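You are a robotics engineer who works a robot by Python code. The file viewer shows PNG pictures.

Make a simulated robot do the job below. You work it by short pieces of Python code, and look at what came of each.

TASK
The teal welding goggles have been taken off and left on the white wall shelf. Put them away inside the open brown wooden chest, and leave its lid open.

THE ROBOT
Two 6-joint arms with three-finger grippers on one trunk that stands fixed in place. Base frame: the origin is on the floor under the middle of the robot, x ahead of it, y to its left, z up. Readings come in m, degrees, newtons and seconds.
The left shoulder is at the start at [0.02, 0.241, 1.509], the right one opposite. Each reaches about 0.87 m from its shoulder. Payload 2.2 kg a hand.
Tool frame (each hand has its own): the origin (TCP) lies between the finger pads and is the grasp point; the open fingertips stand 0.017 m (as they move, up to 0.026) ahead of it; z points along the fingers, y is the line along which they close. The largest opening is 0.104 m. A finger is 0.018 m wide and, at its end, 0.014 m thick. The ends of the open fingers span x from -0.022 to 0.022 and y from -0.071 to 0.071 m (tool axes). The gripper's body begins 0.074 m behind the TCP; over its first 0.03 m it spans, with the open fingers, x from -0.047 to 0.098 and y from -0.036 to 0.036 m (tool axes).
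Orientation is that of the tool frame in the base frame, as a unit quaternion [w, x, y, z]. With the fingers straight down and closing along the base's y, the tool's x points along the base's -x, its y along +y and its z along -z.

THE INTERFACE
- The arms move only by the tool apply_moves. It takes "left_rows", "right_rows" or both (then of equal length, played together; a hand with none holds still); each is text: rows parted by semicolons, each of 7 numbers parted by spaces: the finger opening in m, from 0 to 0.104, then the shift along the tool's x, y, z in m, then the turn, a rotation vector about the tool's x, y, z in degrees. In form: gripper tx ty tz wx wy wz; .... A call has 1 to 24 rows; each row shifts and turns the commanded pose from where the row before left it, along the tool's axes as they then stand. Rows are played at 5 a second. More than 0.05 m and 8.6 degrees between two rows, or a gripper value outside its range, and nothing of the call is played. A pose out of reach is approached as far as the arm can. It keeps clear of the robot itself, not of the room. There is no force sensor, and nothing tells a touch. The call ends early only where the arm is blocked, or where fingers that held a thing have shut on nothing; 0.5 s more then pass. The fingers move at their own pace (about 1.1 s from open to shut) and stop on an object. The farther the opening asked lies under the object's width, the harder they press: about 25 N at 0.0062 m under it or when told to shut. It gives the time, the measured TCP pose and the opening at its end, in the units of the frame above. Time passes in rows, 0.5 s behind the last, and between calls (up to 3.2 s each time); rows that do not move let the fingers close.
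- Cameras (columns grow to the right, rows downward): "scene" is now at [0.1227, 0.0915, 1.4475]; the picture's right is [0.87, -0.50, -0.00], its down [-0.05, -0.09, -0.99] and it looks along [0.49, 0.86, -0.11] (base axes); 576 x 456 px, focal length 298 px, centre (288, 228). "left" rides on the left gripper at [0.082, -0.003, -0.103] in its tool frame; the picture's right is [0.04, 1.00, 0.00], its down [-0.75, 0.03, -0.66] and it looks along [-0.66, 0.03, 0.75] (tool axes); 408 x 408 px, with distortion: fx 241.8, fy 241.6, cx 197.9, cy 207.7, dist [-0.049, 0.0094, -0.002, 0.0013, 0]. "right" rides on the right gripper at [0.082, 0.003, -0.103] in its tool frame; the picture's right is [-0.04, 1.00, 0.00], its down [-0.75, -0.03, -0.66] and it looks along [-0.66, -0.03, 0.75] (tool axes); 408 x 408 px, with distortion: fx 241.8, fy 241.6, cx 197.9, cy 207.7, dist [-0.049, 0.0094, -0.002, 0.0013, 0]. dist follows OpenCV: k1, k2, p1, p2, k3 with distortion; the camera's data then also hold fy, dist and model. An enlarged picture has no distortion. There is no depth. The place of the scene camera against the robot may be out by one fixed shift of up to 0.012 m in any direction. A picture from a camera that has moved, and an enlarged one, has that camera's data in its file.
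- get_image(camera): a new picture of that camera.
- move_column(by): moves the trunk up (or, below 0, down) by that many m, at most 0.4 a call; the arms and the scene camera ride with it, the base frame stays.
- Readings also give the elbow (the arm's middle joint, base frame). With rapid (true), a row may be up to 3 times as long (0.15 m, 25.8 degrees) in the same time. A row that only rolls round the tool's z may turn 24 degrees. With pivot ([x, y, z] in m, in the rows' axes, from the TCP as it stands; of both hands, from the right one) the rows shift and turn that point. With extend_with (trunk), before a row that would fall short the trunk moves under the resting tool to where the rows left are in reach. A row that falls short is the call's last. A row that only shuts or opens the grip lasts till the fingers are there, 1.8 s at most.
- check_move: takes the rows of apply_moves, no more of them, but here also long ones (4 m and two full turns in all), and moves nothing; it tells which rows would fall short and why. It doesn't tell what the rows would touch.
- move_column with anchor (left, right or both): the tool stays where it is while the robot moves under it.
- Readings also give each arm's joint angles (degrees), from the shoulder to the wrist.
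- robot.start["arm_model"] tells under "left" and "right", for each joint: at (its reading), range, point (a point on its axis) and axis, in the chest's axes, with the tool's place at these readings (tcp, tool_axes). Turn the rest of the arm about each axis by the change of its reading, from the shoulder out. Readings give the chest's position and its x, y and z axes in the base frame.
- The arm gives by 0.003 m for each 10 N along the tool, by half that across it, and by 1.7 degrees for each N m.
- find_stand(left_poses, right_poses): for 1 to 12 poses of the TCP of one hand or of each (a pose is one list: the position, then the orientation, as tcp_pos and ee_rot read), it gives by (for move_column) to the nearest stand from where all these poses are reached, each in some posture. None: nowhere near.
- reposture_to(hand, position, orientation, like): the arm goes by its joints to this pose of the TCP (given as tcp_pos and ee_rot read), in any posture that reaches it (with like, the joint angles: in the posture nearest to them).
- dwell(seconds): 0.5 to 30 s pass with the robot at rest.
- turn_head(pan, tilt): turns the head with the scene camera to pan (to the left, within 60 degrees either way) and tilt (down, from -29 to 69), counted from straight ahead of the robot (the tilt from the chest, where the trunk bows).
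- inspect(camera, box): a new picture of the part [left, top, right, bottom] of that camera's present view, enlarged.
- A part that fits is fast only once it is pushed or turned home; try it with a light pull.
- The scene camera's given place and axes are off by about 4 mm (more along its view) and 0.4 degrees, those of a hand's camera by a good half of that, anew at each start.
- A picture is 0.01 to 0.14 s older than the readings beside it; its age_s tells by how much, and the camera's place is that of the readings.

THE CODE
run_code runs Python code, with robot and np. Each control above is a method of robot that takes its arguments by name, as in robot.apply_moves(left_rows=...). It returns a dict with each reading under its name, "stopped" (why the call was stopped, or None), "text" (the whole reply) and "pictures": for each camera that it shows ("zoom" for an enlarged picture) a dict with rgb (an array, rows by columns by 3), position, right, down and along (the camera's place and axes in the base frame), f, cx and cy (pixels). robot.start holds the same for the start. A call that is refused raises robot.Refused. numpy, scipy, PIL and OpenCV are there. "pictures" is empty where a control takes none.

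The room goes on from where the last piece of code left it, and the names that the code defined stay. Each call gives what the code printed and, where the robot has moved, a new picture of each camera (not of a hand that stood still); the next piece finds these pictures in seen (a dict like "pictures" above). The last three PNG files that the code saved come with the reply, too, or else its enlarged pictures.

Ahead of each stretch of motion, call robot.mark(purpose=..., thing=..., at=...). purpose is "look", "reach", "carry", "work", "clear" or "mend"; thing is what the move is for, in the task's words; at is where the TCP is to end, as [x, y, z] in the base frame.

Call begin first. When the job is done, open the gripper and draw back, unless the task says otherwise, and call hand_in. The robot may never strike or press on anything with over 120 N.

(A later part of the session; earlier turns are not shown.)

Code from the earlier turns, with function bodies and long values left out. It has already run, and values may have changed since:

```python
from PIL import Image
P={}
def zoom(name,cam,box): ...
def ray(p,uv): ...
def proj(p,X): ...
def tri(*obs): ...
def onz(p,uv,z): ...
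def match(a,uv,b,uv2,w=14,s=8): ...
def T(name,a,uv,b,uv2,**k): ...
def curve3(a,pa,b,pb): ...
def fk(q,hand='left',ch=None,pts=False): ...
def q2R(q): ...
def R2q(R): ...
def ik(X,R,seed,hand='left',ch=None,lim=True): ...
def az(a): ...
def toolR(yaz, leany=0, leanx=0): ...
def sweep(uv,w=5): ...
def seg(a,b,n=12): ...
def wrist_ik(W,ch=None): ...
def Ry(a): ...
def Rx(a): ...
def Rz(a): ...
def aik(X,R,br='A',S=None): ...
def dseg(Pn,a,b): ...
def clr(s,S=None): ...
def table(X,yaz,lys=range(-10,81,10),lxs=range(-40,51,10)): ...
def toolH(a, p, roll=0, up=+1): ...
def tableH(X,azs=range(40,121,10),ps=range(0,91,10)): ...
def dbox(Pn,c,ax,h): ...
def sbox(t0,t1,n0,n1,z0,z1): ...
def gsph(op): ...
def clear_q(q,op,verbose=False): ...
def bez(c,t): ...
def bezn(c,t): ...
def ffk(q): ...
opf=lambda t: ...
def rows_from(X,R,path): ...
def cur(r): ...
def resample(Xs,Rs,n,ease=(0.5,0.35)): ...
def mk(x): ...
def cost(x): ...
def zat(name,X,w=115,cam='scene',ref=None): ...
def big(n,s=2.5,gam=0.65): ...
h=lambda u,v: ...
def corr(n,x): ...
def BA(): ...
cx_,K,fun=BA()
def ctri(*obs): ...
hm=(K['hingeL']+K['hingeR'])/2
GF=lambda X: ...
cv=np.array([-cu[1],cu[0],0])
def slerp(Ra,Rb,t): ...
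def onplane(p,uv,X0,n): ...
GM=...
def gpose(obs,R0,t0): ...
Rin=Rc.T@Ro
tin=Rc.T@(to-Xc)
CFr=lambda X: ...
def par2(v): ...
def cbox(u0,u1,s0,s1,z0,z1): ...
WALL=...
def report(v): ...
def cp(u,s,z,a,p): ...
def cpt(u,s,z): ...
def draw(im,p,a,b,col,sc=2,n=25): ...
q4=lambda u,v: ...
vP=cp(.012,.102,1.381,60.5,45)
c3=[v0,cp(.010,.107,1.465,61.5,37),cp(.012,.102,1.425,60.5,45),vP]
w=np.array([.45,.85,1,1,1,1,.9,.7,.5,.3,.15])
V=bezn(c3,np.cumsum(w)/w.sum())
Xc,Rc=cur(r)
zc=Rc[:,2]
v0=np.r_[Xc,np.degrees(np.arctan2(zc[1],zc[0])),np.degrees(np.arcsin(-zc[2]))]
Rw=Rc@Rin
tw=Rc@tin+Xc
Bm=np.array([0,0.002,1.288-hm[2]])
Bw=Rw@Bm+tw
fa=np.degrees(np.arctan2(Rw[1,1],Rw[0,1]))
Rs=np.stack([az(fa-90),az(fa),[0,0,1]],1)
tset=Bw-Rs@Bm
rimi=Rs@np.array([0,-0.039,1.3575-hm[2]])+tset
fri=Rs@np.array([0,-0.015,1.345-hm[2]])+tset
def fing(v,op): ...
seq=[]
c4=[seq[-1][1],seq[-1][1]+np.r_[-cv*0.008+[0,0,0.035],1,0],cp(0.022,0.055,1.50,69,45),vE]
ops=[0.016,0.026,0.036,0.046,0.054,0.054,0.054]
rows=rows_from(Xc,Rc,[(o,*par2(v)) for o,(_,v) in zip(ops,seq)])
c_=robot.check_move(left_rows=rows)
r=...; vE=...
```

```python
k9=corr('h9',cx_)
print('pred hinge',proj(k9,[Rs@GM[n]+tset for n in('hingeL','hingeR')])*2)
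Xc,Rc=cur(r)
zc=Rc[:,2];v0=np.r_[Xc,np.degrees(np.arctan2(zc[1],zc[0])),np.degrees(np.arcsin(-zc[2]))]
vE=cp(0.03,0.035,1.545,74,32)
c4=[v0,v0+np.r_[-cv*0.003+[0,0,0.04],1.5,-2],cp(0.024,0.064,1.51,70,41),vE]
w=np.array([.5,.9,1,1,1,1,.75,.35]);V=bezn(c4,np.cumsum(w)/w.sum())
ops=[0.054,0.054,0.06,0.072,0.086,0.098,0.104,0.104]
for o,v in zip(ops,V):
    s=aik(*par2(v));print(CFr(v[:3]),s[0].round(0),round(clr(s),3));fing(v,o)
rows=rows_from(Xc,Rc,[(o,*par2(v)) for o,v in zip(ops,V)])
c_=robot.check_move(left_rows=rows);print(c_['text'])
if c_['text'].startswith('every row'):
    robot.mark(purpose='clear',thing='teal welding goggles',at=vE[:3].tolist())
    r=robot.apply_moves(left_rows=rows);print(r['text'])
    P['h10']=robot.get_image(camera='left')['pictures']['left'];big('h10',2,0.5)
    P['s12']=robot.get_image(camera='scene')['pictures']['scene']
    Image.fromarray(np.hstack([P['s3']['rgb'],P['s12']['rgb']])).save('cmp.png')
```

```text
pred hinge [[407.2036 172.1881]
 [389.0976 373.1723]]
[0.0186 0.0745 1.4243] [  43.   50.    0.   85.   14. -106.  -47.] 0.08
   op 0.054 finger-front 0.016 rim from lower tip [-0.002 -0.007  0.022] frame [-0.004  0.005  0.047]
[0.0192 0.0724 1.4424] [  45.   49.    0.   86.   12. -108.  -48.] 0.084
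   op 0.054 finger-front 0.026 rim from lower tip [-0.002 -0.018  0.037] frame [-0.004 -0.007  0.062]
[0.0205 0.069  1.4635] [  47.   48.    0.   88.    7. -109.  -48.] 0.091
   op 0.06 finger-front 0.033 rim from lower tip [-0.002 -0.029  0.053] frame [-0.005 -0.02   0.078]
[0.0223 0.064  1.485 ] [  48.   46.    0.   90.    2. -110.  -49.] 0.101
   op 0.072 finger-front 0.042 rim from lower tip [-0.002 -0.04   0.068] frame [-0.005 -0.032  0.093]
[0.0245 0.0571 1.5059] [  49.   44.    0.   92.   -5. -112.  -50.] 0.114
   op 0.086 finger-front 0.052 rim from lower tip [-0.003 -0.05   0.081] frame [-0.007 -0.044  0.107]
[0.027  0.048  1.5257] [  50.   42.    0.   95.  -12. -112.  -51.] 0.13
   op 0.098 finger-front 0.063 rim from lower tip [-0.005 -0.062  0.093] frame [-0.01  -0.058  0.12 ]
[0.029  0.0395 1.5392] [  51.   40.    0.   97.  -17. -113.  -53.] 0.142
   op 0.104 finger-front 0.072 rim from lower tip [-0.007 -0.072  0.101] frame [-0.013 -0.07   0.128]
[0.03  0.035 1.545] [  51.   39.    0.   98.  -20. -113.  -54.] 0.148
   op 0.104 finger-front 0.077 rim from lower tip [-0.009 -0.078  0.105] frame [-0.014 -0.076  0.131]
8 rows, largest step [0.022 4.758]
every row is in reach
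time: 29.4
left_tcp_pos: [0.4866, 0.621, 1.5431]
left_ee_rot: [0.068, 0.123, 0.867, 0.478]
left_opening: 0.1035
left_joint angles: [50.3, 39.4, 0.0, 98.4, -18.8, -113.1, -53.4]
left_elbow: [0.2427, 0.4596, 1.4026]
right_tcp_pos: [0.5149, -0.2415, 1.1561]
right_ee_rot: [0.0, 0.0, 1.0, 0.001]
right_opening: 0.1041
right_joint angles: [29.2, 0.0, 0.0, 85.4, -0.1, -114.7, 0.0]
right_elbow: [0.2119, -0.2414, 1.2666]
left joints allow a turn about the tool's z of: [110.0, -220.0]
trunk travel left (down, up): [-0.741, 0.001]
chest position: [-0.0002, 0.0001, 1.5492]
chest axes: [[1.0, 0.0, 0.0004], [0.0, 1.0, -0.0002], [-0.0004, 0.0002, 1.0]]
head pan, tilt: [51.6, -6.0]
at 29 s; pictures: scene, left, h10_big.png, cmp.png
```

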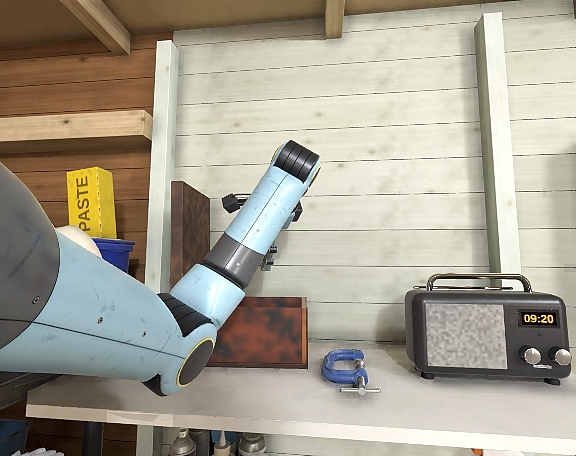

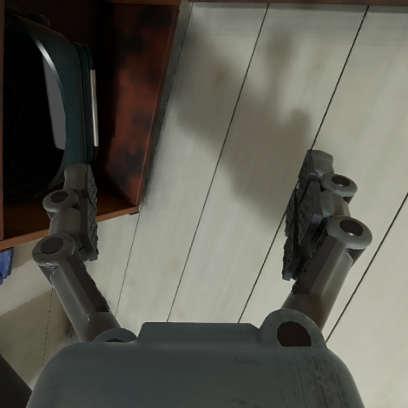

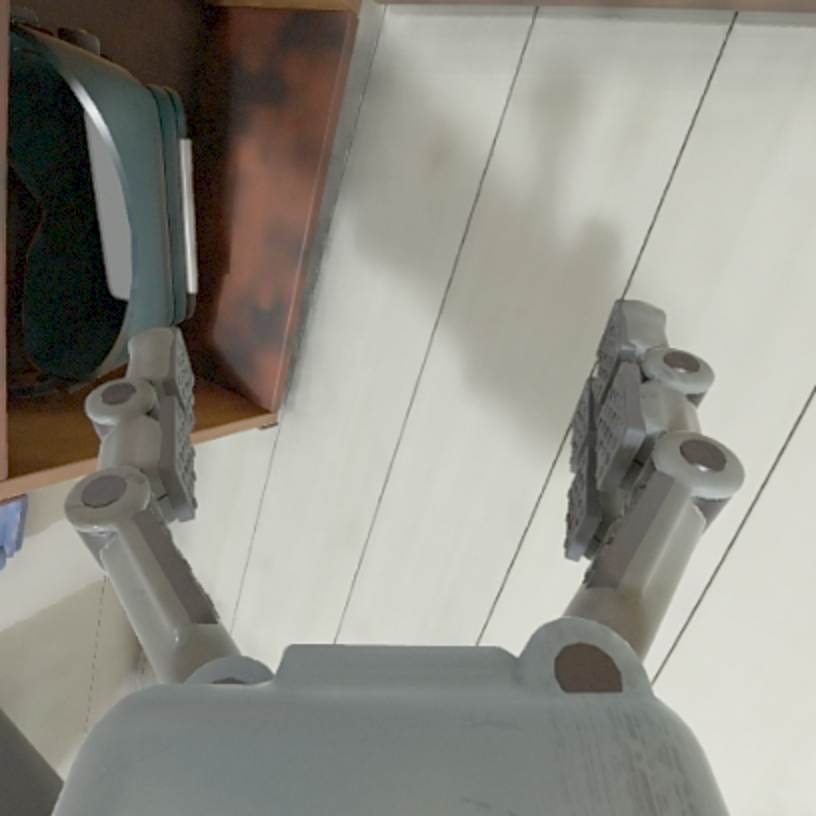

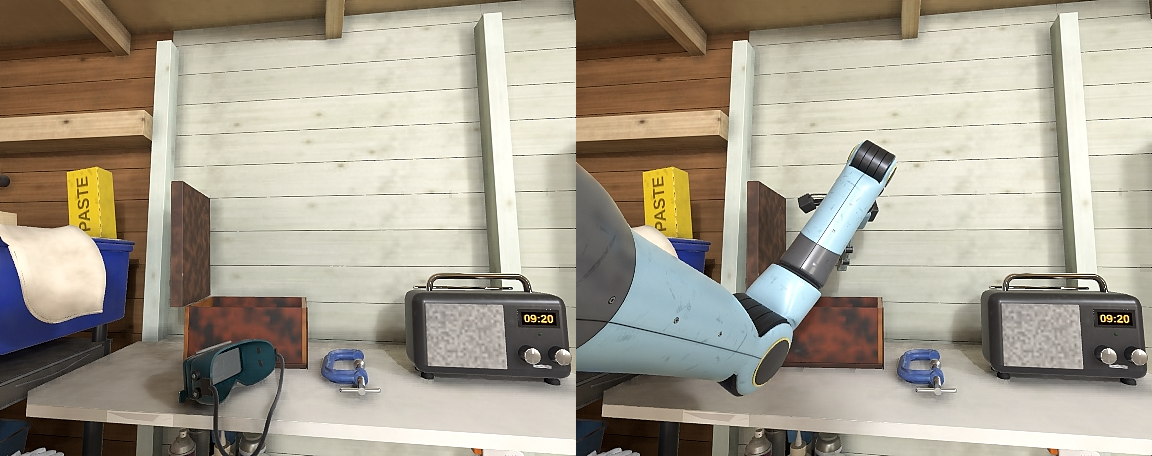

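Request:
hand_in()

```text
Handed in.
```

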